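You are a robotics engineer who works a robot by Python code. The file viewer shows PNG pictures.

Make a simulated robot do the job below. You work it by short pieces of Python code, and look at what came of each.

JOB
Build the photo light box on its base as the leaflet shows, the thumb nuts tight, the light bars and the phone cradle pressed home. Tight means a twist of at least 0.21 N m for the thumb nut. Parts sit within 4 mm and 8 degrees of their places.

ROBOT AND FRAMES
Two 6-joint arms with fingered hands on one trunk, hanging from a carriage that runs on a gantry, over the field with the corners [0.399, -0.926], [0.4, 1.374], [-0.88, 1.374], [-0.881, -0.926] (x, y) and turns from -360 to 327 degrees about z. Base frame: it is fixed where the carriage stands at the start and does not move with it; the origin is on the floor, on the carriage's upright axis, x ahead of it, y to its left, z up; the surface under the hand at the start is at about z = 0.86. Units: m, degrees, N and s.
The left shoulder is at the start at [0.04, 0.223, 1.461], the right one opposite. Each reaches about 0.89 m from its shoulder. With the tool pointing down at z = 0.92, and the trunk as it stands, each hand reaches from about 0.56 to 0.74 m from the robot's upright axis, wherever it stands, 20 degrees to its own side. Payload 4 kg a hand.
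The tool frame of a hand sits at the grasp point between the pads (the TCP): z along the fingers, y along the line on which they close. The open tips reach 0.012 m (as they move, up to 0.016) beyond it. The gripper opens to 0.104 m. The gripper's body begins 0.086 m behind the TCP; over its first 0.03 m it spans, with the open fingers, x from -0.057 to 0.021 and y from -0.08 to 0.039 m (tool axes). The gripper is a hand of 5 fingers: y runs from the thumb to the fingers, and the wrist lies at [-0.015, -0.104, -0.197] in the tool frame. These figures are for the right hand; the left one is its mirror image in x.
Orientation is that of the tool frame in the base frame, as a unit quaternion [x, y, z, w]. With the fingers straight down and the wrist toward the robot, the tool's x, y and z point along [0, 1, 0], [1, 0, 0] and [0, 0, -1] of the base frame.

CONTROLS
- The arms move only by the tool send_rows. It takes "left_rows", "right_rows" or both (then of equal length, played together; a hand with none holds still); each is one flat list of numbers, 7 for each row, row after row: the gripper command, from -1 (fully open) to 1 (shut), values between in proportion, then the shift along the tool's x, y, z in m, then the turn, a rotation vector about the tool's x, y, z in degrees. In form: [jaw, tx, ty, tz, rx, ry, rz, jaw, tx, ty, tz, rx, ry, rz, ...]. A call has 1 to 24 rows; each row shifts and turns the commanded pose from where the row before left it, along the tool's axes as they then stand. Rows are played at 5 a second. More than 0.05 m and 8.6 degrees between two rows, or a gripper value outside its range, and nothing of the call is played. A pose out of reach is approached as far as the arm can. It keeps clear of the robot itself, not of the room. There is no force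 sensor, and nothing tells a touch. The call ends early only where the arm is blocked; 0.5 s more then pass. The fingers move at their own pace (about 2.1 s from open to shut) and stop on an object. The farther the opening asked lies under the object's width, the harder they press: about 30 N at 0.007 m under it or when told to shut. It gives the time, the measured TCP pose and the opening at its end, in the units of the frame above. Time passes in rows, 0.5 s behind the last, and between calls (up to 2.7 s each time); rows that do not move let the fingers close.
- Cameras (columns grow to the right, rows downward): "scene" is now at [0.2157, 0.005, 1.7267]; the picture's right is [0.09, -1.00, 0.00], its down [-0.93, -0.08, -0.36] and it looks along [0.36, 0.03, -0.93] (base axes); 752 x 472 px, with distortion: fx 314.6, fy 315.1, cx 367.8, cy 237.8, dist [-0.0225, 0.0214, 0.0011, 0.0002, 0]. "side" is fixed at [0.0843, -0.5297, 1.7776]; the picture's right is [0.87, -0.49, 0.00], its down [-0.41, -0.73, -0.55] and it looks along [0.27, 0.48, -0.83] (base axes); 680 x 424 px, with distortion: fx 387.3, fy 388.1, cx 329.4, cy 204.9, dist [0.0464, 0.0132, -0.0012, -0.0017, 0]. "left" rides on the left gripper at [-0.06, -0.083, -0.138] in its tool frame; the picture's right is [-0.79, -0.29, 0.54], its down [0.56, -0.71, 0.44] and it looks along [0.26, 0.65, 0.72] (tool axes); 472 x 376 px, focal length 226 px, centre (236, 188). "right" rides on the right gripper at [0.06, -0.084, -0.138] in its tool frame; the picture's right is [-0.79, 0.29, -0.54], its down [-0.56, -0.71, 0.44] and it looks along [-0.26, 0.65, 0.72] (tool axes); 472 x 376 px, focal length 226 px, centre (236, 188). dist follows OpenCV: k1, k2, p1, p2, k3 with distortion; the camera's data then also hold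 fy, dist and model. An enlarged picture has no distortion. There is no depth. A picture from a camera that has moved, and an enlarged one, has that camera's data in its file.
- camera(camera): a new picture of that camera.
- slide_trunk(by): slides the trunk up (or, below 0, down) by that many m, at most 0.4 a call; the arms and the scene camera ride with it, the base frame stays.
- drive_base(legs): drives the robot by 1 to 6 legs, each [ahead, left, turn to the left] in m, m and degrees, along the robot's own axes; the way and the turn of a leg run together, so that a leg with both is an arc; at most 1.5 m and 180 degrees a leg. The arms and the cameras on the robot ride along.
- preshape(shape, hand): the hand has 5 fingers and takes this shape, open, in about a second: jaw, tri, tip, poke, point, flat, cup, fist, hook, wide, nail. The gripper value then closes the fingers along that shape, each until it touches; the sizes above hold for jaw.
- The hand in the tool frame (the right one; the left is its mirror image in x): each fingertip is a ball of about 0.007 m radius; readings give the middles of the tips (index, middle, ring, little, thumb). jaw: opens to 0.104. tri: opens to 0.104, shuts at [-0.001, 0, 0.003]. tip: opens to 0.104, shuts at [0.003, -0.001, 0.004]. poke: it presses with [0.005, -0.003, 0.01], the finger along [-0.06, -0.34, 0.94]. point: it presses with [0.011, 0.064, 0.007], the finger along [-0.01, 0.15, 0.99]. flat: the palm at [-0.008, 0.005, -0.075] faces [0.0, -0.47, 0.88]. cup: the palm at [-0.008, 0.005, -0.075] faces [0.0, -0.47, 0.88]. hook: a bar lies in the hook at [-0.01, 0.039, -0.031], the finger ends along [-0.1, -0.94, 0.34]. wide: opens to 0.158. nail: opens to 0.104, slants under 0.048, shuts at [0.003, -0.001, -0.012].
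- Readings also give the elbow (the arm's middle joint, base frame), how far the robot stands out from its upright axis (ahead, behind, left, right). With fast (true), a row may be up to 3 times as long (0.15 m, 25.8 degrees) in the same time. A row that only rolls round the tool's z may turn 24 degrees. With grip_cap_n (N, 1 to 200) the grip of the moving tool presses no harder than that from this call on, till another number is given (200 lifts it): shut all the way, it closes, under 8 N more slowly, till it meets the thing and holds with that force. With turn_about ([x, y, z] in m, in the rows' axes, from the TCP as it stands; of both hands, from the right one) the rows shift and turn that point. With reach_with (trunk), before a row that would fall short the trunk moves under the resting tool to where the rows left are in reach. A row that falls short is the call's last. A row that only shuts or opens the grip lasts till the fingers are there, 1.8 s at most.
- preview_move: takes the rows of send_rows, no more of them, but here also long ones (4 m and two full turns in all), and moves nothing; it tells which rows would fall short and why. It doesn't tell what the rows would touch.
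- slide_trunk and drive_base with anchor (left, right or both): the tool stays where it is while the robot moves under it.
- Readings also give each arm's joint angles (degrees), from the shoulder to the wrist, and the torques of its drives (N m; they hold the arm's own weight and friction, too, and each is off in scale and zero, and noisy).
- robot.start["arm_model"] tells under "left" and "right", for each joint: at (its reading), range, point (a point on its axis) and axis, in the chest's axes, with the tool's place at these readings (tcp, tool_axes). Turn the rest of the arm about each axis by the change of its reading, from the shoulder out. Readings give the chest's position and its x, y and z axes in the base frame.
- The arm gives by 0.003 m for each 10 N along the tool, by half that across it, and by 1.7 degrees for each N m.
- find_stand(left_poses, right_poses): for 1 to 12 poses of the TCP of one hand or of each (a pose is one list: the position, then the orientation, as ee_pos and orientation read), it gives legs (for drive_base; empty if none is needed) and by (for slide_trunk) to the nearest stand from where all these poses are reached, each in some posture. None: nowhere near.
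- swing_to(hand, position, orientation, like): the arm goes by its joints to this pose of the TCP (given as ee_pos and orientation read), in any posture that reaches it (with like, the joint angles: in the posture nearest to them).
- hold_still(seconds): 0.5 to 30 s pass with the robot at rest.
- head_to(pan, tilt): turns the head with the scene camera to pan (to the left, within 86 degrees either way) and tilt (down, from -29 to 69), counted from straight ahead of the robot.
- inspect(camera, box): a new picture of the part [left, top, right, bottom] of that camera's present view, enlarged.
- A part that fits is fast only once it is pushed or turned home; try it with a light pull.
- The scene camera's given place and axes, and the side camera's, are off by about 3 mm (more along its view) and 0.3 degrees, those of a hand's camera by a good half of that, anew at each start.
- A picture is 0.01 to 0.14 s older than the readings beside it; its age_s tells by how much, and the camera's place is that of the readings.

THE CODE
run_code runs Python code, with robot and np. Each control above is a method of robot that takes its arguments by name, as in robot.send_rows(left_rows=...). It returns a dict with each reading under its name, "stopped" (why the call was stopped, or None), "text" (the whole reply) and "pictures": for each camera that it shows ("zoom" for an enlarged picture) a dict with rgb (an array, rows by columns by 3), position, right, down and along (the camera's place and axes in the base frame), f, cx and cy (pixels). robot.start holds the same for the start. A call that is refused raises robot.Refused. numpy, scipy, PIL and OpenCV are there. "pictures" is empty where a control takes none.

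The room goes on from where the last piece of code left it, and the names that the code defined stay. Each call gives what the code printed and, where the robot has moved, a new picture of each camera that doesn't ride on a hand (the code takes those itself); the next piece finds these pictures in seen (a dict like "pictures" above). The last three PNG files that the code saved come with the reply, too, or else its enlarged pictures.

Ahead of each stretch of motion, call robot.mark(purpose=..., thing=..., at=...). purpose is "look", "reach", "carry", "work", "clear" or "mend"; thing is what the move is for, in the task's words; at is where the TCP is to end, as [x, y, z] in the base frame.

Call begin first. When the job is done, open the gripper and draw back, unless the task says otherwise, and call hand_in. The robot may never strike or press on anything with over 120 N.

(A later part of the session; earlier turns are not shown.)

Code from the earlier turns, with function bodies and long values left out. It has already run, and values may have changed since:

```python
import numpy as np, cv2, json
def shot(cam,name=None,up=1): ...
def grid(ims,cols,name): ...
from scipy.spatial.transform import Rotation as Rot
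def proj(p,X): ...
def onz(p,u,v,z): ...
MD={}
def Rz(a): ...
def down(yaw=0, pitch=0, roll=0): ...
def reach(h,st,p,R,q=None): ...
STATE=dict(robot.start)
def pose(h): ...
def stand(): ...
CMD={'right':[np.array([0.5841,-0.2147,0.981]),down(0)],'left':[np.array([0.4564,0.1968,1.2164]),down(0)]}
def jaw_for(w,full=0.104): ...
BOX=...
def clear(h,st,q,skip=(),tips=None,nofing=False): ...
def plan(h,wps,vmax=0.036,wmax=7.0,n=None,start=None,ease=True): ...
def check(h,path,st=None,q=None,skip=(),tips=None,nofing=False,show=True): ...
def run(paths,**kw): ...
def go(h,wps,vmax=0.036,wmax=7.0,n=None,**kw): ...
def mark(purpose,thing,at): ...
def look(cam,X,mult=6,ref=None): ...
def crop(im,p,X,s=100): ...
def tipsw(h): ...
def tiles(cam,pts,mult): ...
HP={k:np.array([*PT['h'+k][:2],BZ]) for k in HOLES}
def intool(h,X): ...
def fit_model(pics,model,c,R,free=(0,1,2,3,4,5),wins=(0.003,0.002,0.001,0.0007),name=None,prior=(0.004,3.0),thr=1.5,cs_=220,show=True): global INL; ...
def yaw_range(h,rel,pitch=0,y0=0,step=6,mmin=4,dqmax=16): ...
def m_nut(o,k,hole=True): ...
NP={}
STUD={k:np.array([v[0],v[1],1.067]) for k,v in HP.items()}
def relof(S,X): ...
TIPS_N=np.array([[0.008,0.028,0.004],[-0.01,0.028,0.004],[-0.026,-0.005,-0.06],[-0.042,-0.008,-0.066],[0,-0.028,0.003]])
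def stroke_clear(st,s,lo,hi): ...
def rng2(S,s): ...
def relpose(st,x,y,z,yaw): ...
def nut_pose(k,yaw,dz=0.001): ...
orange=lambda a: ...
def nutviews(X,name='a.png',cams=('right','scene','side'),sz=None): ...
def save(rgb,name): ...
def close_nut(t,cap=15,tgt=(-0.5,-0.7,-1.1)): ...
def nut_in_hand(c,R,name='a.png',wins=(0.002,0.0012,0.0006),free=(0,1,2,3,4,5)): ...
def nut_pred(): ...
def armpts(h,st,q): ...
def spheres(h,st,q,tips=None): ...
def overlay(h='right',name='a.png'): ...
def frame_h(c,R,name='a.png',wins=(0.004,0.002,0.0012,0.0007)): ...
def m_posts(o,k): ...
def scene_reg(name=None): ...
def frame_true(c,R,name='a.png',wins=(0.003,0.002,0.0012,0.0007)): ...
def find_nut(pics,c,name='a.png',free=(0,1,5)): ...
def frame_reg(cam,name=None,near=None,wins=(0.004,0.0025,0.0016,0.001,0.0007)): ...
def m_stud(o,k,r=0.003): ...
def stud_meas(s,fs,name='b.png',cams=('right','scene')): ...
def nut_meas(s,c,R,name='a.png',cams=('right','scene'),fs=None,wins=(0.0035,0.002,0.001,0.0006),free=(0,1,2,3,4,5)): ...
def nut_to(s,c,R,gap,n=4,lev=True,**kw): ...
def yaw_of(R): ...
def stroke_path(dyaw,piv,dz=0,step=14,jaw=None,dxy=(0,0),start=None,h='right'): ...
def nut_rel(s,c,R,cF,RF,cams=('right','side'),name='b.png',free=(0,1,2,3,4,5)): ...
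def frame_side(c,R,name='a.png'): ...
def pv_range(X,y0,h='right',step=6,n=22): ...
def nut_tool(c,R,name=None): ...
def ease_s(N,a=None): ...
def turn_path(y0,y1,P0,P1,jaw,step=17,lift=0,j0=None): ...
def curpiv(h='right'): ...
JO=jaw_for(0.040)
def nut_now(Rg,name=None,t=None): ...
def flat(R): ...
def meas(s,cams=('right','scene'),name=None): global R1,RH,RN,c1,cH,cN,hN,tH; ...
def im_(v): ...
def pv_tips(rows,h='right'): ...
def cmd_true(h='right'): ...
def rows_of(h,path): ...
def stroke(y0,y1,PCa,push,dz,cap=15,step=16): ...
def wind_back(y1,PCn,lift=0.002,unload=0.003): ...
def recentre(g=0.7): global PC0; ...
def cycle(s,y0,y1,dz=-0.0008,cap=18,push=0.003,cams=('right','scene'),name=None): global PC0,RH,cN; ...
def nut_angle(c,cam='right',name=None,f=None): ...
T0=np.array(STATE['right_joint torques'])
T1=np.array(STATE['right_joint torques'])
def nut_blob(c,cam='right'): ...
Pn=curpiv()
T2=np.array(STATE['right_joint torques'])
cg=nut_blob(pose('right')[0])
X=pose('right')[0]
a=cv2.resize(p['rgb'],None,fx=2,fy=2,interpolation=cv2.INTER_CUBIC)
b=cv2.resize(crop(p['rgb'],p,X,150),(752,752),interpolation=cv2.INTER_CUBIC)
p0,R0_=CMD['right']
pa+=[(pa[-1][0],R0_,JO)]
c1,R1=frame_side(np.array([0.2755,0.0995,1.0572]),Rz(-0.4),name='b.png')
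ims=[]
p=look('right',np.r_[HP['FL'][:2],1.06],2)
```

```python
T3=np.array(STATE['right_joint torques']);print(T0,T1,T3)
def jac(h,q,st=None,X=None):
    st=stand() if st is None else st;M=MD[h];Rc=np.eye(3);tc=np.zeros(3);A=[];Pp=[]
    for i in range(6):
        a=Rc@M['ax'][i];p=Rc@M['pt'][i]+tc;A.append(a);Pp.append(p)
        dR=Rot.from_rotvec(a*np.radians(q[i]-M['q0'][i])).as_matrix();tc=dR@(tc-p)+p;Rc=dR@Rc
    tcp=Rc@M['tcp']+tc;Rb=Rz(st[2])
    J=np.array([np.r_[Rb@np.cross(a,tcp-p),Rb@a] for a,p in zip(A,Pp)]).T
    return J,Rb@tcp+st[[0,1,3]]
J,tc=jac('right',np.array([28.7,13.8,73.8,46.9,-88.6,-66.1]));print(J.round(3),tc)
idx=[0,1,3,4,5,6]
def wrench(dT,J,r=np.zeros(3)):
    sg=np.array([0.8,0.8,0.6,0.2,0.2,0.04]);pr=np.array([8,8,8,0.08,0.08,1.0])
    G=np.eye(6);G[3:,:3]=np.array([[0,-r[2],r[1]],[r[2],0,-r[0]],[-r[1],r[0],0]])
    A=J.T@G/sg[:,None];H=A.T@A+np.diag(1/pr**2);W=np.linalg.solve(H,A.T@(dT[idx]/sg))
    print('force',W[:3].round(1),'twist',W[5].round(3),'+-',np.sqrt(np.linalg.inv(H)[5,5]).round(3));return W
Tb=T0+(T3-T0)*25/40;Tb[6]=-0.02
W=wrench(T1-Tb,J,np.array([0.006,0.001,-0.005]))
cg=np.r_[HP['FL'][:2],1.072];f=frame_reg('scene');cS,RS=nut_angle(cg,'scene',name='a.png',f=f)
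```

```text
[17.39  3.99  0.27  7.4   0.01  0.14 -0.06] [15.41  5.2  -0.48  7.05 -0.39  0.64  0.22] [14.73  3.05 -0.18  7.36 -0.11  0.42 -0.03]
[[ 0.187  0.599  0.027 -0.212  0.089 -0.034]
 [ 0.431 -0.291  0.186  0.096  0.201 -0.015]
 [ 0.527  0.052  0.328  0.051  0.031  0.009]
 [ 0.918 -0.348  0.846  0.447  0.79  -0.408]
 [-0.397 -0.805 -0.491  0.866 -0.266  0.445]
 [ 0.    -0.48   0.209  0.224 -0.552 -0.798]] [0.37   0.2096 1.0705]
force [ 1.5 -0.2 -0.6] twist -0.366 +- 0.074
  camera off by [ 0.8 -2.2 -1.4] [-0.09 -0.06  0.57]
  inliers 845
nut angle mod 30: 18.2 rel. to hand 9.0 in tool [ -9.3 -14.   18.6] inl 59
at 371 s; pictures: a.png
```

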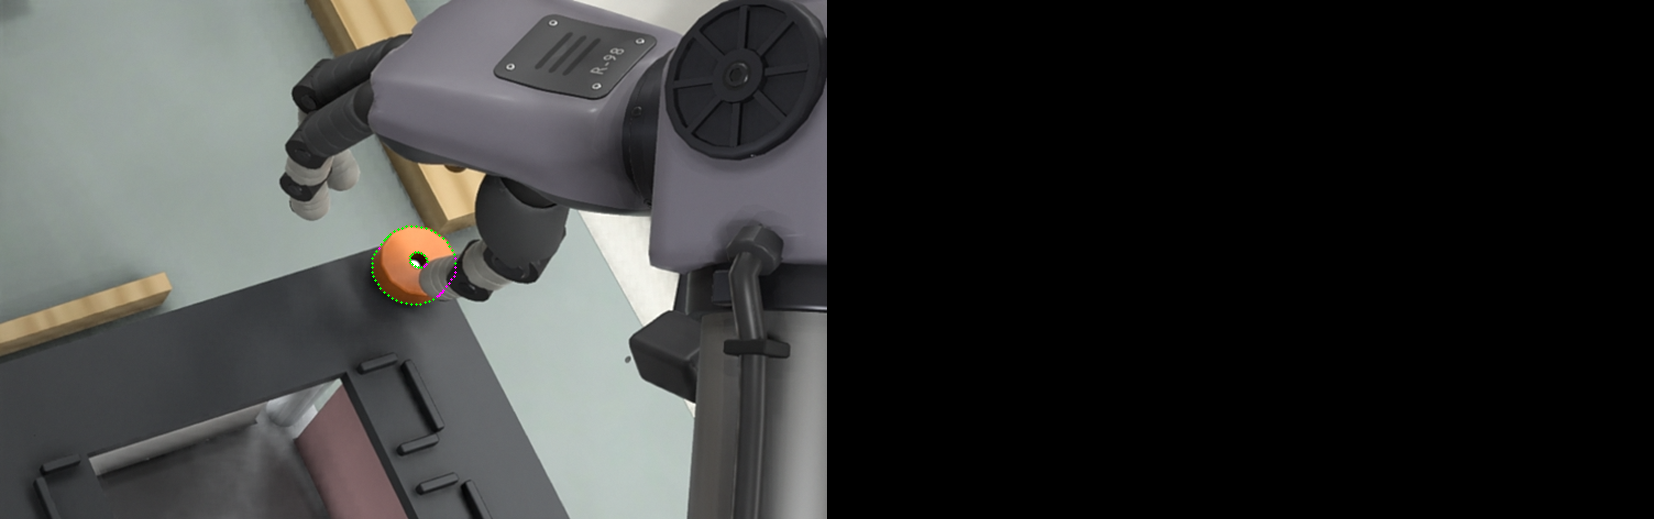

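```python
cFr,RFr=c1.copy(),R1.copy()
print(BOX)
print(TIPS_N)
BOX['mat']=([0.1,-0.36,0.86],[0.570,0.6,0.874])
st=stand()
for k in 'ACD':
  for dz in(0,-0.05):
    s2=st+[0,0,0,dz]
    for yaw in((45,60,75,90,105) if k=='A' else(-10,0,10,20,180)):
        p,R=nut_pose(k,yaw);m,q=reach('right',s2,p,R,None)
        print(k,dz,yaw,round(m,1),q.round(0),clear('right',s2,q,skip=('table','mat','rack'),tips=TIPS_N),clear('right',s2,q,skip=[b for b in BOX if b not in(('rack','mat') if k=='A' else ('rack',))],tips=TIPS_N))
```

```text
{'shelf': ([np.float64(0.4679115804089628), -0.6, np.float64(1.3741176607124996)], [0.9, 1.2, 1.43]), 'table': ([0.13, -0.58, 0.5], [0.75, 0.66, 0.876]), 'base': ([0.167, -0.031, 0.86], [0.387, 0.229, 0.8975]), 'postrack': ([0.492, 0.274, 0.86], [0.529, 0.51, 0.899]), 'rack': ([0.351, -0.316, 0.86], [0.561, -0.146, 0.9]), 'wall': ([0.76, -1.5, 0], [1.5, 1.5, 2.5]), 'leaf0': ([0.59, -0.095, 0.86], [0.76, 0.31, 0.909]), 'leaf1': ([0.616, -0.095, 0.86], [0.76, 0.31, 0.954]), 'leaf2': ([0.642, -0.095, 0.86], [0.76, 0.31, 0.999]), 'leaf3': ([0.6679999999999999, -0.095, 0.86], [0.76, 0.31, 1.044]), 'leaf4': ([0.694, -0.095, 0.86], [0.76, 0.31, 1.089]), 'leaf5': ([0.72, -0.095, 0.86], [0.76, 0.31, 1.134]), 'postNR': ([np.float64(0.17323038911958621), np.float64(-0.02413769387919592), 0.9], [np.float64(0.18923038911958623), np.float64(-0.008137693879195919), 1.069]), 'postFR': ([np.float64(0.3629826409591849), np.float64(-0.024330084360229265), 0.9], [np.float64(0.37898264095918494), np.float64(-0.008330084360229265), 1.069]), 'postNL': ([np.float64(0.17335688570992), np.float64(0.20563699697365878), 0.9], [np.float64(0.18935688570992001), np.float64(0.2216369969736588), 1.069]), 'postFL': ([np.float64(0.36296452900230025), np.float64(0.20538635044375417),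 0.9], [np.float64(0.37896452900230027), np.float64(0.22138635044375418), 1.069]), 'w1': ([0.196, 0.211, 0.9], [0.356, 0.216, 1.047]), 'w2': ([0.196, -0.019, 0.9], [0.356, -0.014, 1.047]), 'pink': ([0.369, -0.002, 0.9], [0.374, 0.199, 1.047]), 'rails': ([0.2, 0.28, 0.86], [0.36, 0.5, 0.895]), 'top': ([0.167, -0.031, 1.049], [0.387, 0.229, 1.057]), 'box': ([0.17, -0.024, 0.9], [0.379, 0.221, 1.057])}
[[ 0.008  0.028  0.004]
 [-0.01   0.028  0.004]
 [-0.026 -0.005 -0.06 ]
 [-0.042 -0.008 -0.066]
 [ 0.    -0.028  0.003]]
A 0 45 54.4 [ -7.  37.  56.  48. -20.  -4.] (0.014, 'leaf0', 'f0') (-0.005, 'mat', 'f4')
A 0 60 49.0 [ -3.  41.  51.  80. -27. -46.] (0.012, 'leaf0', 'f0') (0.0, 'mat', 'f4')
A 0 75 31.1 [  8.  42.  33.  97. -41. -81.] (0.011, 'leaf0', 'f0') (0.007, 'mat', 'f4')
A 0 90 -18.4 [  19.   42.   18.   97.  -56. -102.] (0.007, 'leaf1', 'knuck') (-0.005, 'rack', 'f4')
A 0 105 -32.3 [  19.   41.   21.   93.  -65. -109.] (0.019, 'leaf1', 'knuck') (-0.008, 'rack', 'f4')
A -0.05 45 49.4 [-17.  42.  71.  38. -23.  15.] (0.014, 'leaf0', 'f0') (-0.005, 'mat', 'f4')
A -0.05 60 51.2 [-15.  46.  68.  69. -26. -23.] (0.012, 'leaf0', 'f0') (0.0, 'mat', 'f4')
A -0.05 75 56.9 [ -9.  49.  60.  91. -36. -57.] (0.011, 'leaf0', 'f0') (0.007, 'mat', 'f4')
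A -0.05 90 45.2 [  1.  48.  47.  98. -50. -81.] (0.012, 'leaf1', 'f2') (0.006, 'mat', 'f0')
A -0.05 105 -5.1 [  15.   46.   30.   93.  -66. -102.] (-0.0, 'leaf1', 'knuck') (-0.007, 'mat', 'f0')
C 0 -10 41.7 [-15.  19.  77. -22. -57.  94.] (-0.003, 'top', 'cam') (-0.006, 'rack', 'f1')
C 0 0 43.2 [-18.  20.  78. -21. -51.  87.] (0.01, 'top', 'cam') (-0.001, 'rack', 'f1')
C 0 10 44.9 [-20.  22.  79. -19. -43.  80.] (0.026, 'top', 'cam') (0.004, 'rack', 'f4')
C 0 20 44.1 [-22.  24.  79. -16. -36.  71.] (0.044, 'top', 'cam') (-0.001, 'rack', 'f4')
C 0 180 -0.9 [  25.   31.   24.   52.  -91. -153.] (0.056, 'leaf3', 'wmotor') (-0.001, 'rack', 'f0')
C -0.05 -10 45.1 [-19.  22.  90. -18. -66.  92.] (-0.003, 'top', 'cam') (-0.006, 'rack', 'f1')
C -0.05 0 43.8 [-22.  24.  91. -16. -59.  85.] (0.01, 'top', 'cam') (-0.001, 'rack', 'f1')
C -0.05 10 41.1 [-25.  26.  92. -14. -52.  79.] (0.026, 'top', 'cam') (0.004, 'rack', 'f4')
C -0.05 20 38.8 [-27.  29.  92. -11. -45.  71.] (0.044, 'top', 'cam') (-0.001, 'rack', 'f4')
C -0.05 180 15.5 [   9.   37.   57.   65.  -99. -135.] (0.05, 'leaf3', 'wmotor') (-0.001, 'rack', 'f0')
D 0 -10 29.7 [-23.   7.  87. -35. -61.  96.] (-0.003, 'top', 'cam') (-0.007, 'rack', 'f1')
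D 0 0 31.1 [-26.   8.  88. -35. -54.  90.] (0.011, 'top', 'cam') (-0.002, 'rack', 'f1')
D 0 10 32.9 [-28.  10.  89. -33. -47.  83.] (0.027, 'top', 'cam') (0.003, 'rack', 'f1')
D 0 20 34.9 [-30.  12.  89. -30. -40.  75.] (0.045, 'top', 'cam') (0.006, 'rack', 'f4')
D 0 180 22.4 [  -5.   30.   74.   62.  -93. -126.] (0.04, 'box', 'knuck') (0.007, 'rack', 'f4')
D -0.05 -10 30.7 [-26.   8.  99. -32. -69.  91.] (-0.003, 'top', 'cam') (-0.007, 'rack', 'f1')
D -0.05 0 32.4 [-29.   9. 100. -31. -62.  85.] (0.011, 'top', 'cam') (-0.002, 'rack', 'f1')
D -0.05 10 34.5 [-32.  12. 101. -28. -55.  78.] (0.027, 'top', 'cam') (0.003, 'rack', 'f1')
D -0.05 20 32.2 [-34.  14. 102. -25. -48.  71.] (0.045, 'top', 'cam') (0.006, 'rack', 'f4')
D -0.05 180 20.5 [ -10.   36.   87.   69.  -94. -117.] (0.04, 'box', 'knuck') (0.007, 'rack', 'f4')
at 371 s; pictures: none, as the robot has not moved
```

```python
BOX['nutFL']=([0.355,0.198,1.057],[0.387,0.229,1.073])
pics=tiles('side',[NP['A'][0]],6)
cA,RA=find_nut(pics,NP['A'][0],name='b.png');print(NP['A'][0])
jn=jaw_for(0.040)
YA=77
pg,Rg=nut_pose('A',YA)
p0,R0_=CMD['right']
wps=[(p0+[0.03,-0.03,0.012],down(112),jn),(np.array([0.49,-0.03,1.07]),down(88),jn),(pg+[-0.012,0.0,0.10],down(79),jn),(pg+[0,0,0.035],Rg,jn)]
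pa=plan('right',wps,vmax=0.04)
q=check('right',pa,tips=TIPS_N,skip=('postFL',))
check('right',pa,tips=TIPS_N,skip=[b for b in BOX if b not in('top','box','postFR')])
check('right',pa,tips=TIPS_N,skip=[b for b in BOX if b not in('shelf',)])
check('right',pa,tips=TIPS_N,skip=[b for b in BOX if not b.startswith('leaf')])
check('right',[(pg,Rg,jn)],q=q,tips=TIPS_N,skip=[b for b in BOX if b not in('top','box','postFR')])
print(robot.preview_move(right_rows=rows_of('right',pa+[(pg,Rg,jn)]))['text'][:200])
```

```text
fit [ 0.5924 -0.1452  0.8759] rot [ 0.   0.  14.7] ['60/74']
[ 0.5924 -0.1452  0.8759]
right 19 rows; joint margin (31.1, 0, array([ 25.,  11.,  84.,  39., -84., -48.])) clear (-0.012, 'shelf', 'fore0', 12) max step 11.7 end [ -4.  47.  53.  94. -39. -66.]
right 19 rows; joint margin (31.1, 0, array([ 25.,  11.,  84.,  39., -84., -48.])) clear (0.022, 'top', 'f4', 0) max step 11.7 end [ -4.  47.  53.  94. -39. -66.]
right 19 rows; joint margin (31.1, 0, array([ 25.,  11.,  84.,  39., -84., -48.])) clear (-0.012, 'shelf', 'fore0', 12) max step 11.7 end [ -4.  47.  53.  94. -39. -66.]
right 19 rows; joint margin (31.1, 0, array([ 25.,  11.,  84.,  39., -84., -48.])) clear (0.012, 'leaf0', 'f0', 18) max step 11.7 end [ -4.  47.  53.  94. -39. -66.]
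right 1 rows; joint margin (24.8, 0, array([ 12.,  42.,  27.,  98., -44., -87.])) clear (0.199, 'top', 'cam', 0) max step 26.2 end [ 12.  42.  27.  98. -44. -87.]
every row is in reach
right fingertips at the last pose, as now bent (base frame): [[0.591, -0.116, 0.872], [0.608, -0.12, 0.873], [0.616, -0.157, 0.932], [0.631, -0.163, 0.939], [0.586, -0.171, 0.874
at 371 s; pictures: scene, side, b.png
```

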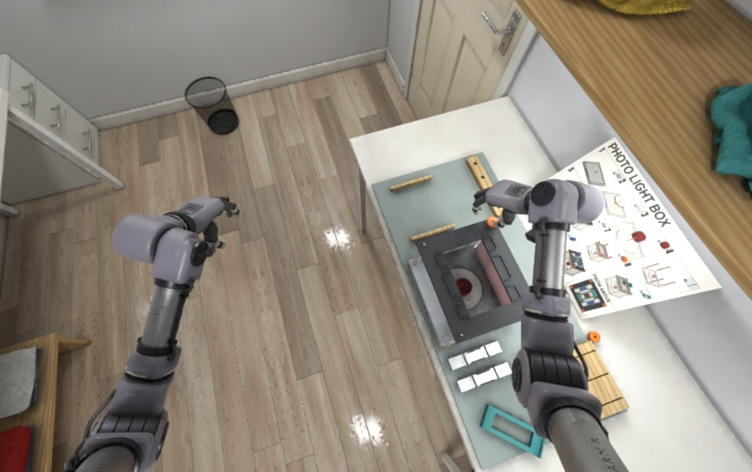

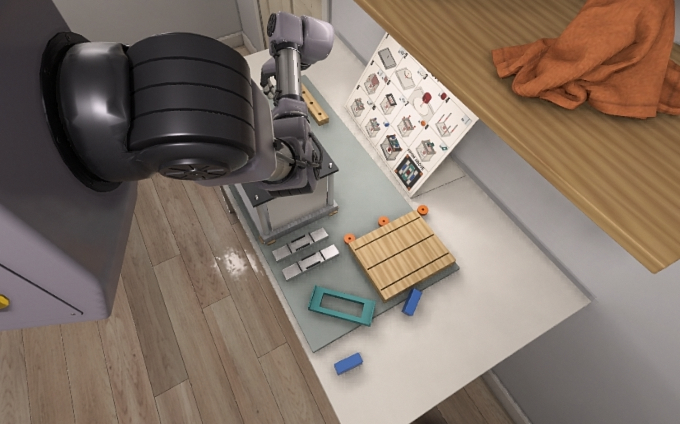

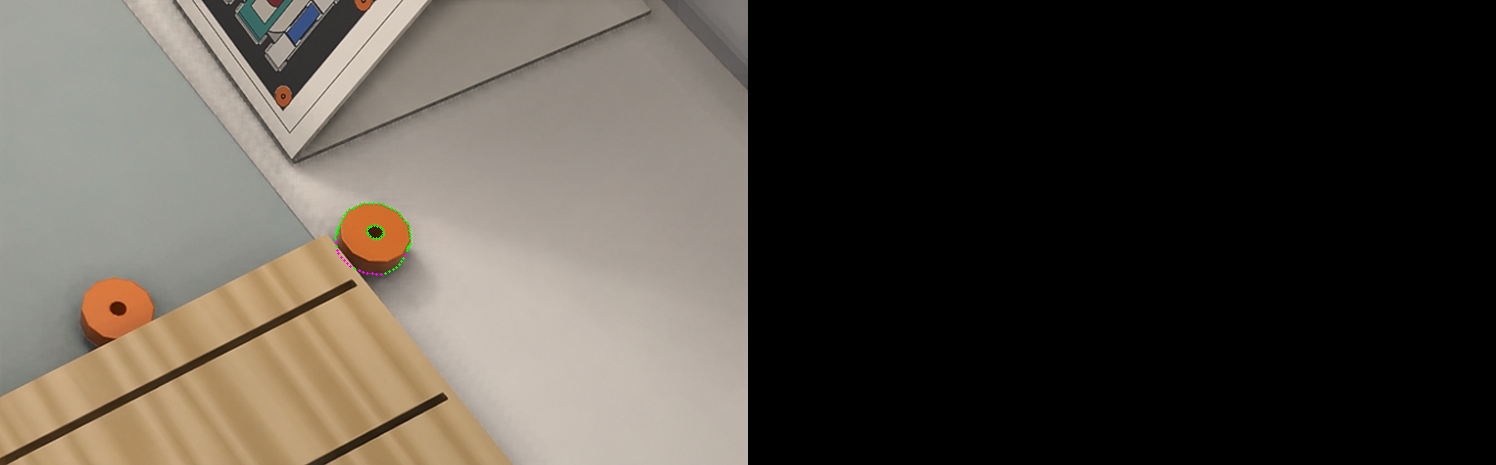

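```python
st=stand()
only=lambda *n:[b for b in BOX if not any(b.startswith(x) for x in n)]
for dz in(0,-0.05,-0.09):
    s2=st+[0,0,0,dz]
    for yaw in(50,62,77):
        row=[]
        for X in([0.45,0.05,1.09],[0.49,-0.05,1.06],[0.54,-0.11,1.0],[0.59,-0.145,0.96],[0.592,-0.145,0.91],[0.592,-0.145,0.877]):
            m,q=reach('right',s2,np.array(X),down(yaw),None);row.append((round(m),clear('right',s2,q,skip=only('shelf'),tips=TIPS_N)[0]))
        print(dz,yaw,row)
    rel=[(Rz(st[2]).T@(np.r_[HP[s][:2],0]-np.r_[st[:2],0]))+[0,0,1.073-s2[3]] for s in('FR',)]
    print('   FR range',yaw_range('right',rel,mmin=3)[:2],stroke_clear(s2,'FR',-105,105))
```

```text
0 50 [(34, 0.055), (34, 0.065), (36, 0.072), (43, 0.073), (53, 0.099), (54, 0.109)]
0 62 [(33, 0.046), (35, 0.052), (36, 0.056), (45, 0.054), (55, 0.078), (48, 0.085)]
0 77 [(35, 0.04), (35, 0.031), (37, 0.037), (50, 0.038), (50, 0.058), (25, 0.054)]
   FR range (array([-108.]), array([114.])) (0.029, 'shelf', 'block')
-0.05 50 [(27, 0.055), (25, 0.005), (24, 0.027), (33, 0.047), (44, 0.093), (49, 0.117)]
-0.05 62 [(27, 0.045), (-11, -0.019), (22, 0.015), (33, 0.029), (45, 0.072), (52, 0.096)]
-0.05 77 [(28, 0.039), (-16, -0.029), (22, -0.003), (39, 0.014), (50, 0.055), (57, 0.078)]
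   FR range (array([-96.]), array([114.])) (-0.002, 'shelf', 'elbow')
-0.09 50 [(22, 0.054), (-49, -0.007), (-33, -0.018), (19, 0.009), (36, 0.077), (42, 0.112)]
-0.09 62 [(22, 0.045), (-59, -0.025), (-13, -0.027), (18, -0.0), (36, 0.055), (44, 0.091)]
-0.09 77 [(24, 0.038), (-70, -0.025), (-19, -0.023), (25, -0.02), (42, 0.038), (49, 0.074)]
   FR range (array([-84.]), array([0.])) (-0.028, 'shelf', 'fore0')
at 371 s; pictures: none, as the robot has not moved
```

```python
YA=74
pg,Rg=nut_pose('A',YA)
p0,R0_=CMD['right']
wps=[(p0+[0.025,-0.03,0.010],down(105),jn),(np.array([0.45,0.05,1.09]),down(72),jn),(np.array([0.545,-0.11,1.01]),down(70),jn),(pg+[-0.004,0.0,0.075],down(73),jn),(pg+[0,0,0.03],Rg,jn)]
pa=plan('right',wps,vmax=0.042,wmax=7.5)
q=check('right',pa,tips=TIPS_N,skip=('postFL',))
for n in('top','shelf','leaf'):check('right',pa,tips=TIPS_N,skip=only(n))
mark('reach','thumb nut',pg);run({'right':pa})
p=look('right',NP['A'][0],4);cH,RH=find_nut([p],nut_blob(NP['A'][0]),name='a.png',free=(0,1,2,5));print(intool('right',cH)*1000)
p=shot('right');save(cv2.resize(p['rgb'],None,fx=2.5,fy=2.5,interpolation=cv2.INTER_CUBIC),'b.png')
```

```text
right 20 rows; joint margin (31.5, 0, array([ 24.,  11.,  84.,  39., -84., -47.])) clear (0.006, 'nutFL', 'f4', 0) max step 20.9 end [ -5.  46.  53.  92. -36. -62.]
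right 20 rows; joint margin (31.5, 0, array([ 24.,  11.,  84.,  39., -84., -47.])) clear (0.022, 'top', 'f4', 0) max step 20.9 end [ -5.  46.  53.  92. -36. -62.]
right 20 rows; joint margin (31.5, 0, array([ 24.,  11.,  84.,  39., -84., -47.])) clear (0.036, 'shelf', 'elbow', 12) max step 20.9 end [ -5.  46.  53.  92. -36. -62.]
right 20 rows; joint margin (31.5, 0, array([ 24.,  11.,  84.,  39., -84., -47.])) clear (0.012, 'leaf0', 'f0', 18) max step 20.9 end [ -5.  46.  53.  92. -36. -62.]
right tcp [ 0.5933 -0.1435  0.9079] err mm [1.2 0.9 1. ] deg [0.13 0.1  0.26] open 0.0379 q [ -3.9  46.1  52.4  92.8 -36.9 -63.4] t 375.8
fit [ 0.5937 -0.1487  0.876 ] rot [ 0.    0.   14.07] ['63/74']
[-1.8316 -4.9464 31.8867]
at 376 s; pictures: scene, side, a.png, b.png
```

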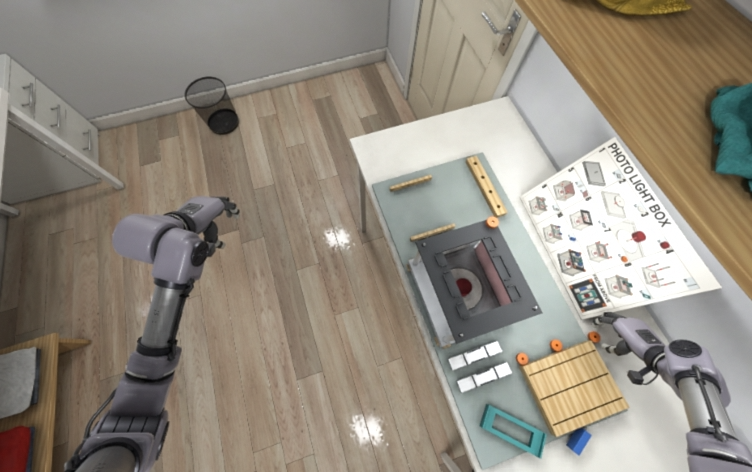

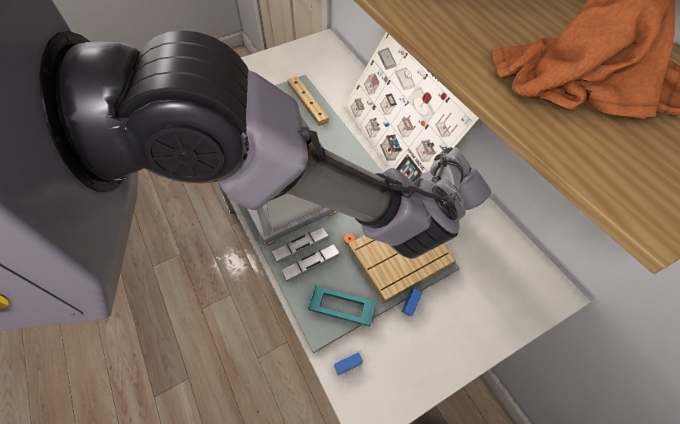

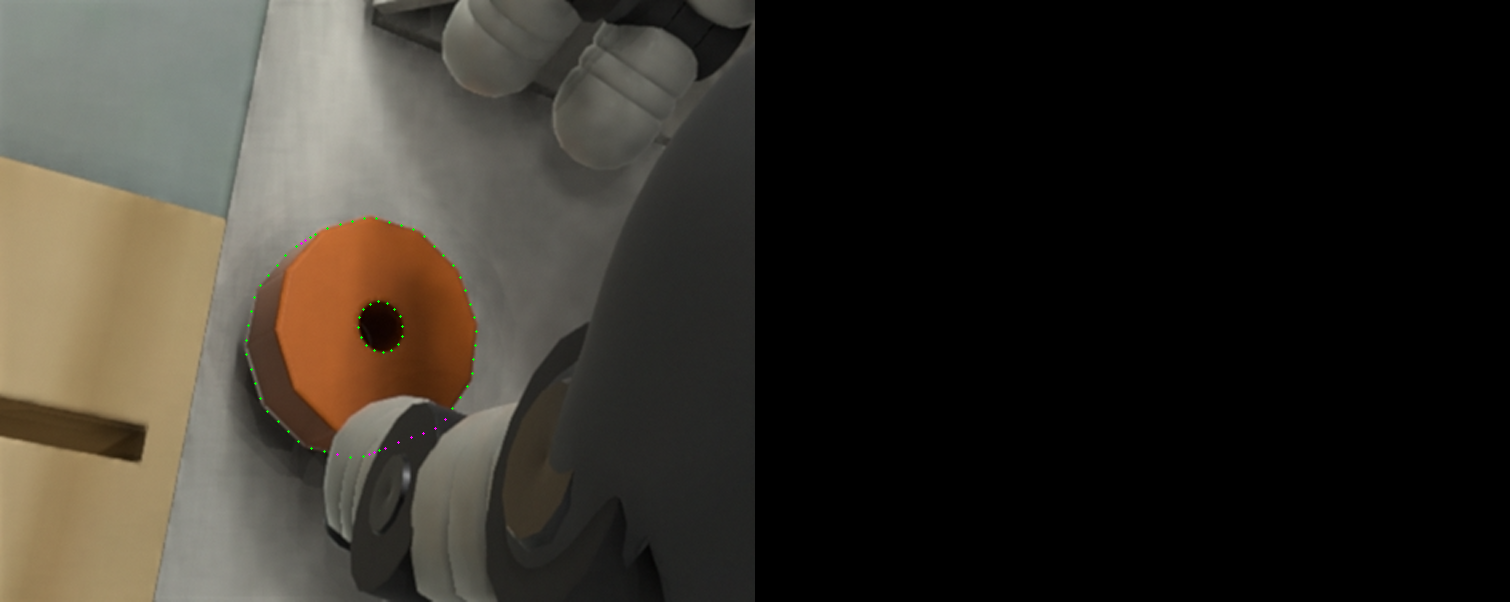

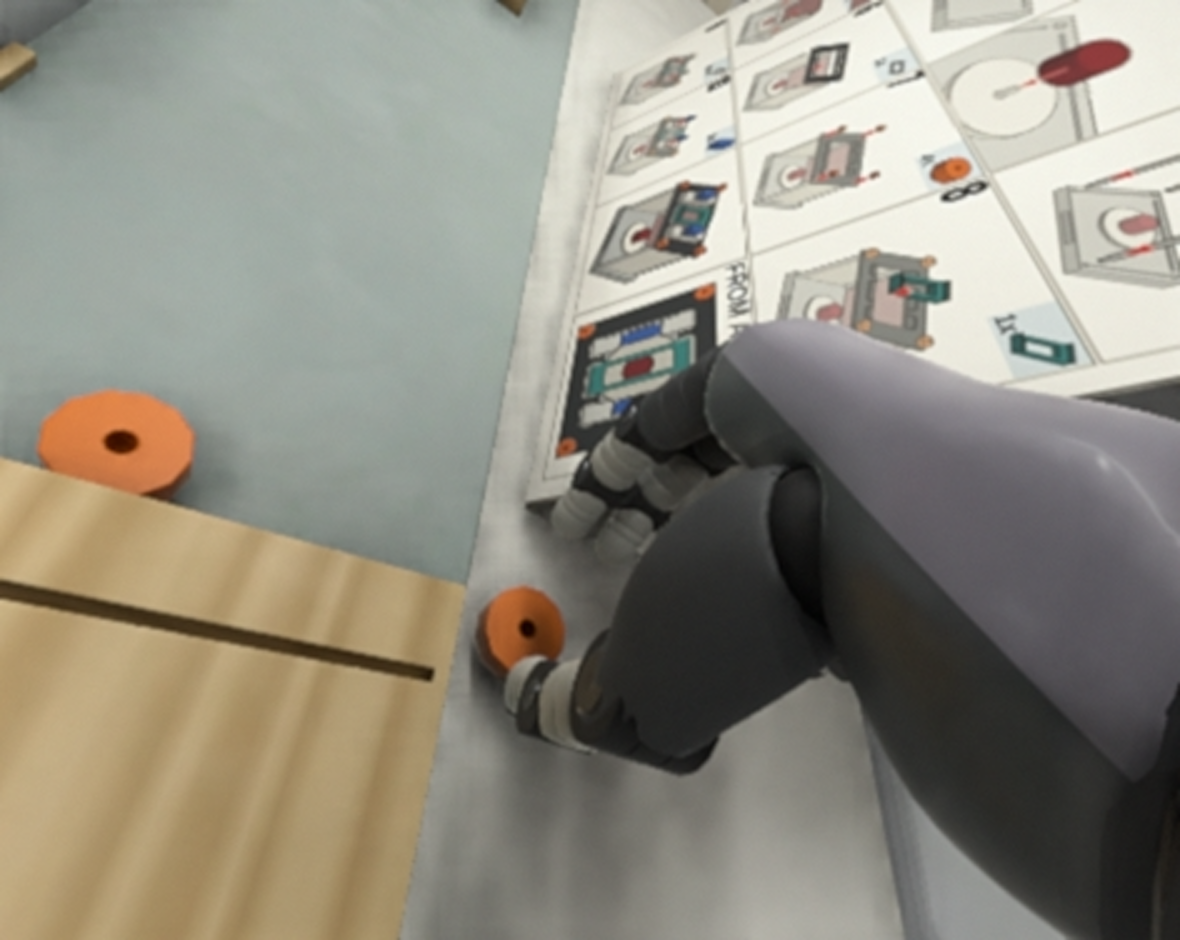

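```python
t=intool('right',cH)*1000;p0,R0_=CMD['right']
p1=p0+R0_@(t-[0.2,-0.9,0.0])/1000
jn=jaw_for(0.042)
go('right',[(np.r_[p1[:2],p0[2]-0.012],R0_,jn),(p1,R0_,jn)],n=5)
cH,RH,tH=nut_tool(cH,RH,'a.png')
```

```text
right tcp [ 0.5919 -0.1506  0.8746] err mm [-1.  -1.8 -0.4] deg [0.13 0.1  0.26] open 0.0401 q [ 10.1  42.3  28.8  98.8 -41.8 -84. ] t 377.2
nut in tool [ 0.96  2.15 -1.85] angle 14.3 inl 69
at 377 s; pictures: scene, side, a.png
```

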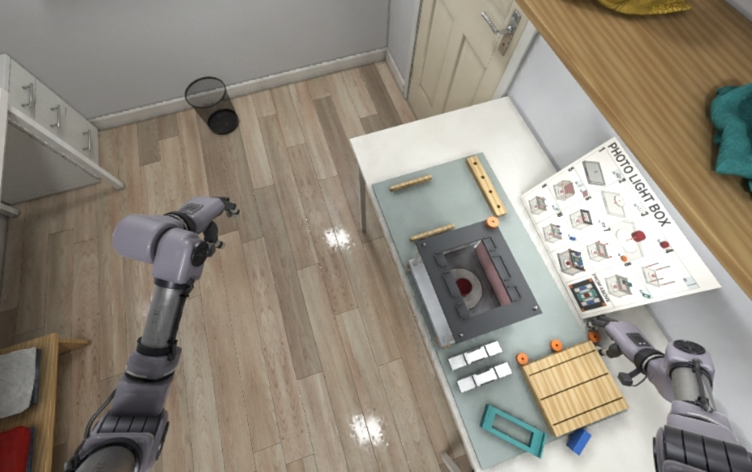

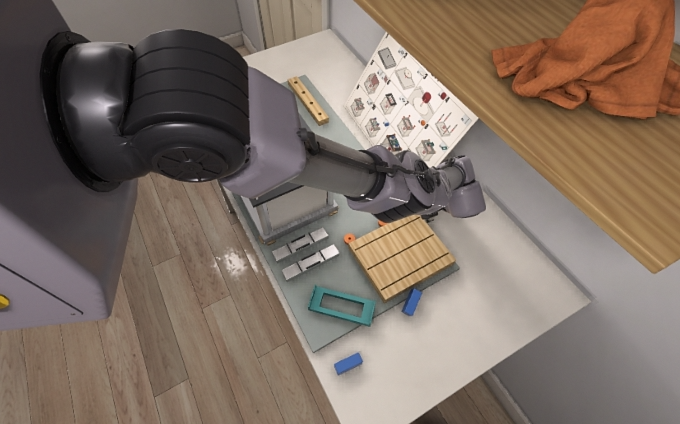

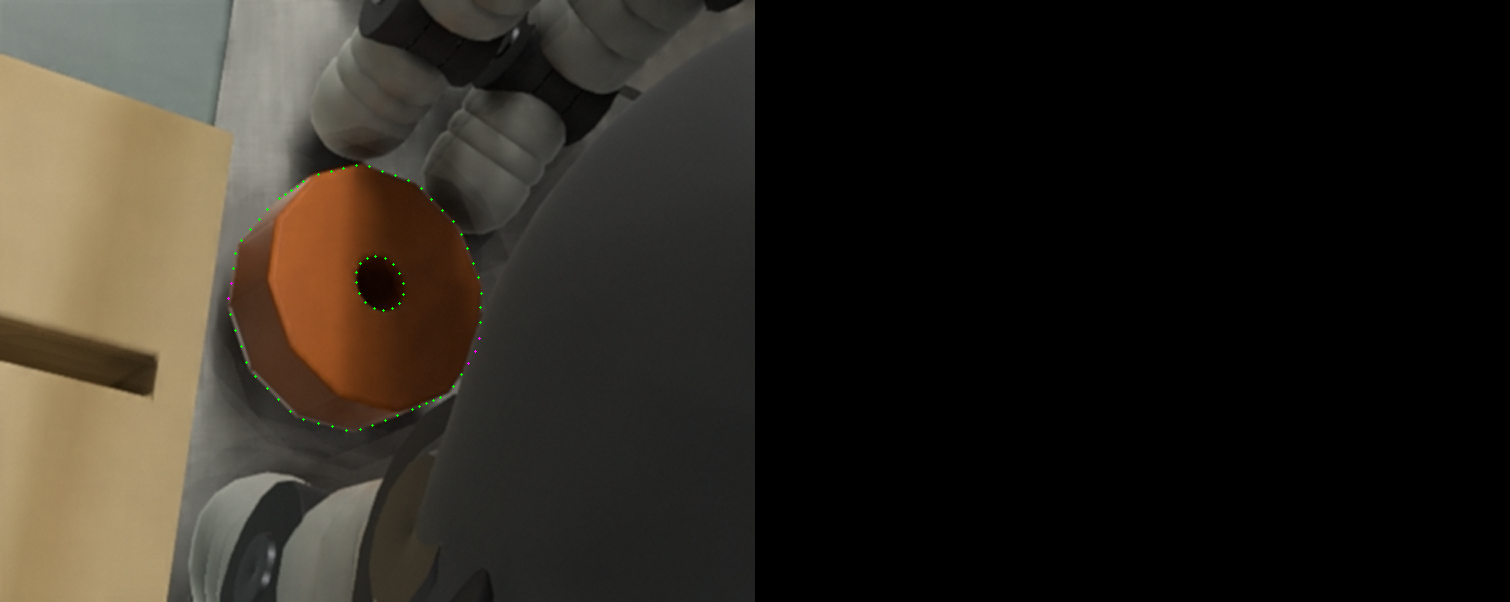

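```python
close_nut(tH)
p0,R0_=CMD['right']
mark('carry','thumb nut',STUD['FR']+[0,0,0.008])
go('right',[(p0+[0,0,0.035],R0_)],n=4)
p_,R_=pose('right');cH,RH=nut_in_hand(p_+R_@np.array([0,-0.001,-0.001]),flat(RH))
tN=intool('right',cH);RtN=R_.T@RH
YS=168
hov=STUD['FR']+[0,0,0.014+0.012]
p0,R0_=CMD['right']
wps=[(p0+[-0.015,0.005,0.05],down(73)),(np.array([0.47,-0.09,1.07]),down(70)),(np.array([0.40,-0.035,1.102]),down(95)),(hov+[0.004,-0.002,0.004],down(135)),(hov,down(YS))]
pa=plan('right',wps,vmax=0.042,wmax=7.8)
q=check('right',pa,tips=TIPS_N,skip=('postFR',))
for n in('top','shelf','leaf'):check('right',pa,tips=TIPS_N,skip=only(n))
print(np.array([w[0] for w in pa]).round(3))
```

```text
right tcp [ 0.5921 -0.1471  0.8749] err mm [-0.2 -1.4 -0.9] deg [0.13 0.1  0.26] open 0.0271 q [  9.1  42.2  31.1  97.7 -41.2 -81.8] t 379.0
[[0.0071, 0.0191, 0.003], [-0.0102, 0.0206, 0.003], [-0.0267, -0.006, -0.0636], [-0.0414, -0.0085, -0.0679], [-0.0002, -0.017, 0.0017]]
right tcp [ 0.5929 -0.1461  0.9119] err mm [ 0.6 -0.4  1.1] deg [0.   0.   0.26] open 0.0236 q [ -5.1  46.7  54.2  92.4 -36.5 -61.8] t 380.2
fit [ 0.5922 -0.1464  0.9131] rot [-8.   -4.33 10.73] ['26/74']
in tool [ 0.59 -0.44 -1.16] axis in tool (deg) [-6.9 -5.9]
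right 23 rows; joint margin (np.float64(-34.0), 22, array([-66., 127.,  94.,   6.,  39.,  24.])) clear (-0.038, 'shelf', 'fore', 18) max step 55.1 end [-66. 127.  94.   6.  39.  24.]
right 23 rows; joint margin (np.float64(-34.0), 22, array([-66., 127.,  94.,   6.,  39.,  24.])) clear (0.029, 'top', 'f1', 15) max step 55.1 end [-66. 127.  94.   6.  39.  24.]
right 23 rows; joint margin (np.float64(-34.0), 22, array([-66., 127.,  94.,   6.,  39.,  24.])) clear (-0.038, 'shelf', 'fore', 18) max step 55.1 end [-66. 127.  94.   6.  39.  24.]
right 23 rows; joint margin (np.float64(-34.0), 22, array([-66., 127.,  94.,   6.,  39.,  24.])) clear (0.014, 'leaf0', 'f0', 0) max step 55.1 end [-66. 127.  94.   6.  39.  24.]
[[ 0.592 -0.146  0.916]
 [ 0.588 -0.145  0.932]
 [ 0.58  -0.142  0.954]
 [ 0.567 -0.137  0.979]
 [ 0.543 -0.127  1.007]
 [ 0.515 -0.113  1.036]
 [ 0.486 -0.099  1.059]
 [ 0.463 -0.085  1.074]
 [ 0.44  -0.068  1.087]
 [ 0.418 -0.05   1.096]
 [ 0.403 -0.037  1.102]
 [ 0.395 -0.032  1.102]
 [ 0.389 -0.028  1.101]
 [ 0.384 -0.024  1.1  ]
 [ 0.38  -0.022  1.099]
 [ 0.377 -0.02   1.098]
 [ 0.375 -0.018  1.097]
 [ 0.374 -0.018  1.096]
 [ 0.373 -0.017  1.095]
 [ 0.372 -0.017  1.095]
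 [ 0.371 -0.016  1.094]
 [ 0.371 -0.016  1.093]
 [ 0.371 -0.016  1.093]]
at 380 s; pictures: scene, side, a.png
```

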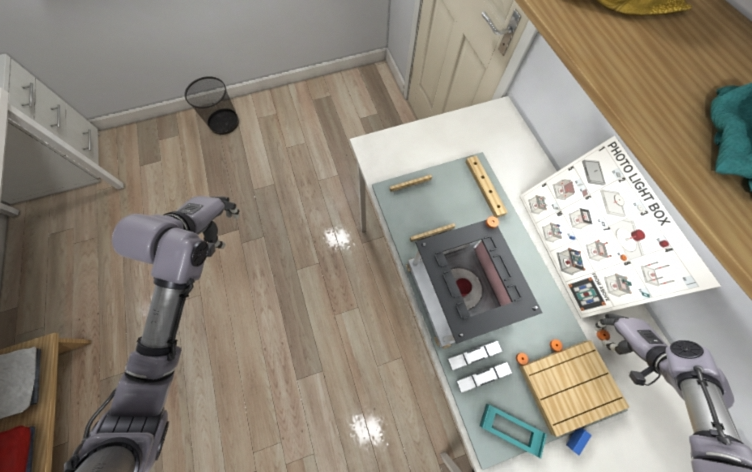

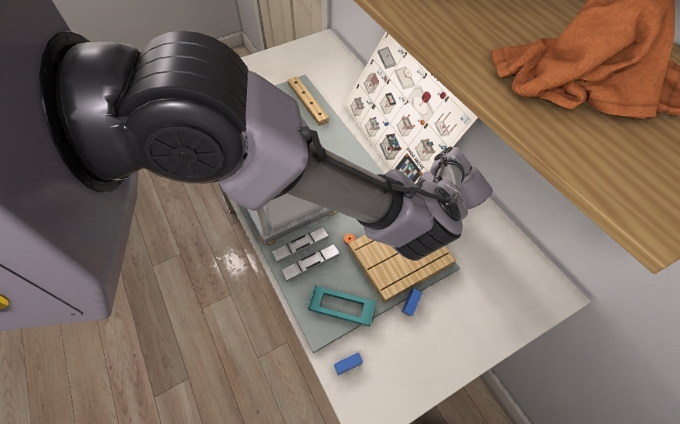

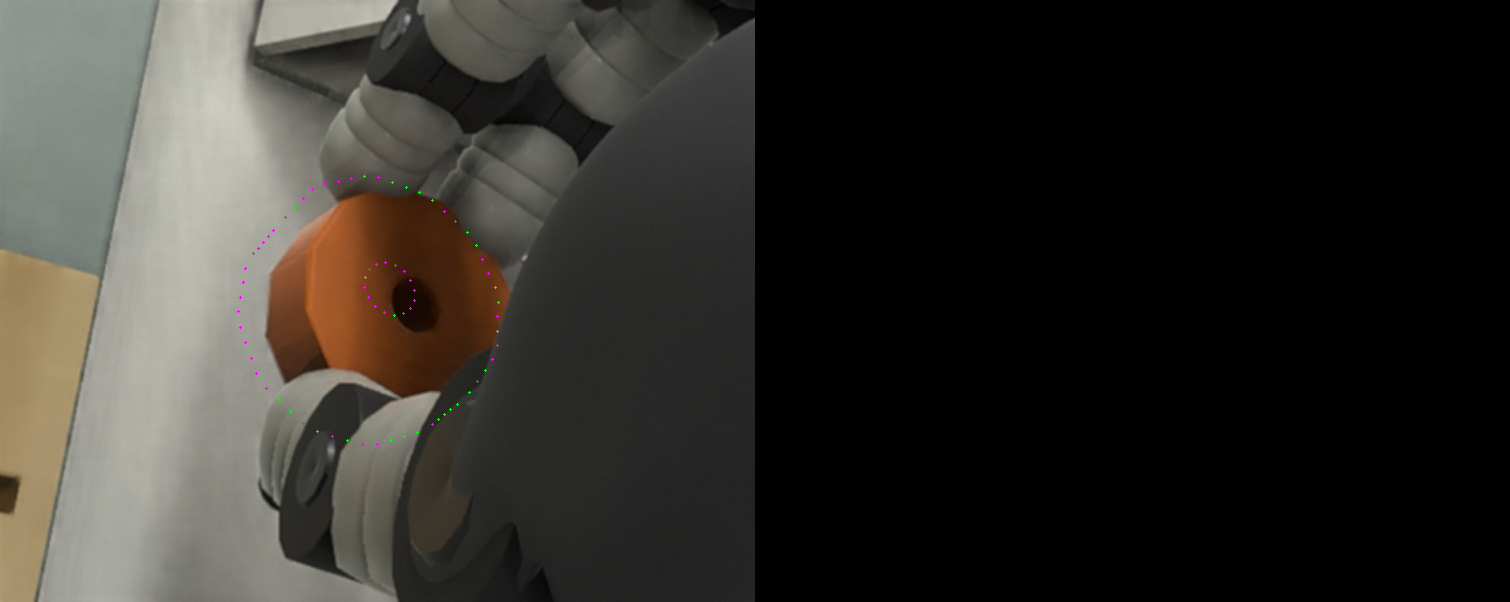

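```python
def nut_grip(name='a.png'):
    global tN,RtN
    p_,R_=pose('right');cg=nut_blob(p_+R_@[0,0,-0.001]);p=look('right',cg-[0,0,0.003],4);best=None
    for a in np.arange(0,30,6.):
        c2,R2=fit_model([p],m_nut,cg,Rz(a),wins=(0.0015,0.001,0.0006),prior=(0.002,3),show=False)
        if best is None or INL>best[0]:best=(INL,c2,R2)
    c,R=fit_model([p],m_nut,best[1],best[2],wins=(0.001,0.0006),prior=(0.002,4),name=name)
    tN=intool('right',c);RtN=R_.T@R;print('in tool',(tN*1000).round(2),'axis in tool (deg)',np.degrees(R_.T@-R[:,2])[:2].round(1));return c,R
cH,RH=nut_grip();print(STATE['right_fingertips'])
st=stand()
def sweep(st,X,rels,h='right'):
    out=[];q=None;res={}
    for ys in([r for r in rels if r>=0],[r for r in rels if r<0][::-1]):
        q=reach(h,st,X,down(st[2]),None)[1];last=0
        for r in ys:
            for u in np.linspace(last,r,4)[1:]:m,q=reach(h,st,X,down(st[2]+u),q)
            last=r;res[r]=(round(m),q.round(0),clear(h,st,q,skip=only('shelf'))[0])
    for r in rels:print('  ',r,*res[r])
rels=[-105,-75,-45,-15,0,15,30,45,60,75,90,105]
for d,z in(([0,0,0,0],1.074),([0,0,-6.4,0],1.074),([0,0,-6.4,0],1.092)):
    print(d,z);sweep(st+d,np.r_[HP['FR'][:2],z],rels)
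```

```text
fit [ 0.5844 -0.1515  0.914 ] rot [-2.39  1.62 16.16] ['20/74']
in tool [ 6.71 -7.53 -2.1 ] axis in tool (deg) [ 0.5 -2.8]
[[0.0069, 0.019, 0.0051], [-0.0097, 0.0194, 0.0038], [-0.0267, -0.0048, -0.0656], [-0.0429, -0.0076, -0.0698], [-0.0002, -0.017, 0.0017]]
[0, 0, 0, 0] 1.074
   -105 6 [   0.   -1.  102.  -39. -109.   94.] 0.154
   -75 23 [ -9.   1. 112. -35. -92.  70.] 0.167
   -45 24 [-17.   8. 120. -20. -78.  49.] 0.154
   -15 20 [-24.  24. 124.   4. -65.  31.] 0.121
   0 20 [-27.  33. 124.  17. -58.  21.] 0.102
   15 21 [-28.  42. 123.  31. -51.   8.] 0.084
   30 23 [-27.  49. 121.  48. -48.  -9.] 0.071
   45 26 [-24.  53. 118.  65. -51. -29.] 0.052
   60 30 [-18.  53. 114.  76. -61. -49.] 0.047
   75 35 [-11.  49. 109.  81. -74. -64.] 0.043
   90 26 [ -4.  44. 105.  81. -89. -78.] 0.033
   105 12 [   2.   39.  101.   78. -103.  -90.] 0.03
[0, 0, -6.4, 0] 1.074
   -105 8 [   7.   -8.   94.  -45. -107.   95.] 0.149
   -75 15 [ -2.  -8. 104. -43. -90.  69.] 0.167
   -45 20 [ -9.  -3. 114. -28. -77.  43.] 0.16
   -15 24 [-14.   9. 120.  -3. -71.  20.] 0.131
   0 23 [-15.  17. 121.  11. -68.   9.] 0.112
   15 23 [-16.  25. 121.  26. -66.  -2.] 0.093
   30 25 [-14.  31. 119.  41. -65. -16.] 0.078
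   45 28 [-11.  36. 116.  54. -68. -32.] 0.068
   60 32 [ -7.  37. 112.  64. -76. -48.] 0.059
   75 29 [ -1.  35. 107.  69. -86. -62.] 0.048
   90 17 [  5.  32. 102.  70. -98. -76.] 0.035
   105 5 [  10.   28.   97.   68. -110.  -89.] 0.03
[0, 0, -6.4, 0] 1.092
   -105 5 [   8.   -8.   96.  -46. -110.   93.] 0.142
   -75 15 [ -1.  -8. 107. -44. -93.  67.] 0.16
   -45 20 [ -8.  -3. 116. -28. -81.  42.] 0.153
   -15 21 [-13.  10. 123.  -3. -74.  20.] 0.121
   0 20 [-15.  18. 124.  12. -71.  11.] 0.101
   15 20 [-15.  27. 124.  27. -68.  -0.] 0.08
   30 22 [-14.  34. 122.  42. -66. -13.] 0.063
   45 25 [-11.  38. 119.  55. -69. -29.] 0.051
   60 29 [ -7.  39. 115.  66. -76. -45.] 0.044
   75 29 [ -1.  37. 110.  71. -86. -60.] 0.032
   90 17 [  5.  34. 105.  73. -98. -73.] 0.023
   105 4 [  10.   30.  100.   70. -111.  -86.] 0.016
at 380 s; pictures: a.png
```

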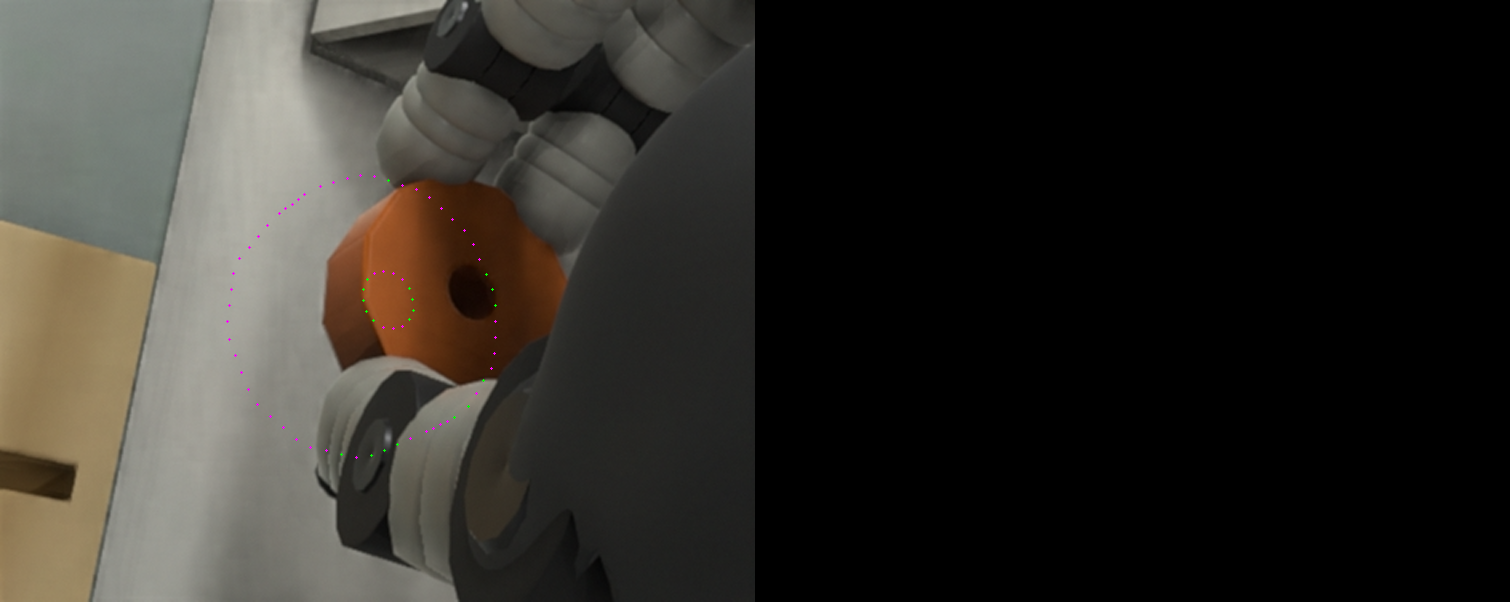

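```python
def nut_blob(c,cam='right',rad=0.009):
    p=look(cam,c,4 if cam in('right','left') else 6);im=p['rgb'].astype(np.float32);sc=p['f']/((c-p['position'])@p['along'])
    L=np.log(im[...,0]+12);u0=proj(p,c)[0]
    cen=cv2.GaussianBlur(L,(0,0),0.0012*sc);ring=[]
    for a in np.arange(8)*np.pi/4:
        M=np.float32([[1,0,0.0048*sc*np.cos(a)],[0,1,0.0048*sc*np.sin(a)]]);ring.append(cv2.warpAffine(cen,M,L.shape[::-1],borderMode=cv2.BORDER_REPLICATE))
    S=np.min(ring,0)-cen;vv,uu=np.mgrid[:L.shape[0],:L.shape[1]];S[np.hypot(uu-u0[0],vv-u0[1])>rad*sc]=-9
    v,u=np.unravel_index(S.argmax(),S.shape);return onz(p,u+0.5,v+0.5,c[2])
cH,RH=nut_grip()
YS=60
hov=STUD['FR']+[0,0,0.014+0.014]
p0,R0_=CMD['right']
wps=[(p0+[-0.015,0.005,0.05],down(72)),(np.array([0.47,-0.08,1.07]),down(62)),(hov+[0.03,-0.014,0.006],down(60)),(hov,down(YS))]
pa=plan('right',wps,vmax=0.042,wmax=7.8)
q=check('right',pa,tips=TIPS_N,skip=('postFR',))
for n in('top','shelf','leaf'):check('right',pa,tips=TIPS_N,skip=only(n))
print(robot.preview_move(right_rows=rows_of('right',pa))['text'][:100])
sweep(st,np.r_[HP['FR'][:2],1.079],rels)
```

```text
fit [ 0.5972 -0.1463  0.9108] rot [-1.82  0.85 15.95] ['49/74']
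in tool [-4.19  0.94  1.07] axis in tool (deg) [ 0. -2.]
right 14 rows; joint margin (16.4, 12, array([-26.,  33., 128.,  12., -63.,  29.])) clear (0.014, 'leaf0', 'f0', 0) max step 26.4 end [-26.  32. 127.  12. -63.  29.]
right 14 rows; joint margin (16.4, 12, array([-26.,  33., 128.,  12., -63.,  29.])) clear (0.026, 'top', 'f0', 13) max step 26.4 end [-26.  32. 127.  12. -63.  29.]
right 14 rows; joint margin (16.4, 12, array([-26.,  33., 128.,  12., -63.,  29.])) clear (0.022, 'shelf', 'elbow', 7) max step 26.4 end [-26.  32. 127.  12. -63.  29.]
right 14 rows; joint margin (16.4, 12, array([-26.,  33., 128.,  12., -63.,  29.])) clear (0.014, 'leaf0', 'f0', 0) max step 26.4 end [-26.  32. 127.  12. -63.  29.]
every row is in reach
right fingertips at the last pose, as now bent (base frame): [[0.375, 0.003, 1
   -105 5 [   1.   -1.  103.  -39. -110.   94.] 0.152
   -75 22 [ -8.   1. 112. -35. -93.  70.] 0.165
   -45 24 [-17.   8. 120. -19. -79.  49.] 0.152
   -15 19 [-24.  24. 125.   4. -66.  31.] 0.118
   0 19 [-27.  34. 125.  17. -58.  22.] 0.098
   15 20 [-28.  43. 124.  31. -51.  10.] 0.08
   30 22 [-28.  50. 122.  48. -48.  -8.] 0.066
   45 25 [-24.  54. 119.  65. -50. -28.] 0.047
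   60 29 [-18.  54. 115.  77. -60. -48.] 0.042
   75 34 [-11.  50. 110.  82. -74. -64.] 0.04
   90 26 [ -4.  45. 106.  82. -89. -77.] 0.029
   105 12 [   2.   40.  102.   78. -103.  -89.] 0.026
at 380 s; pictures: scene, side, a.png
```

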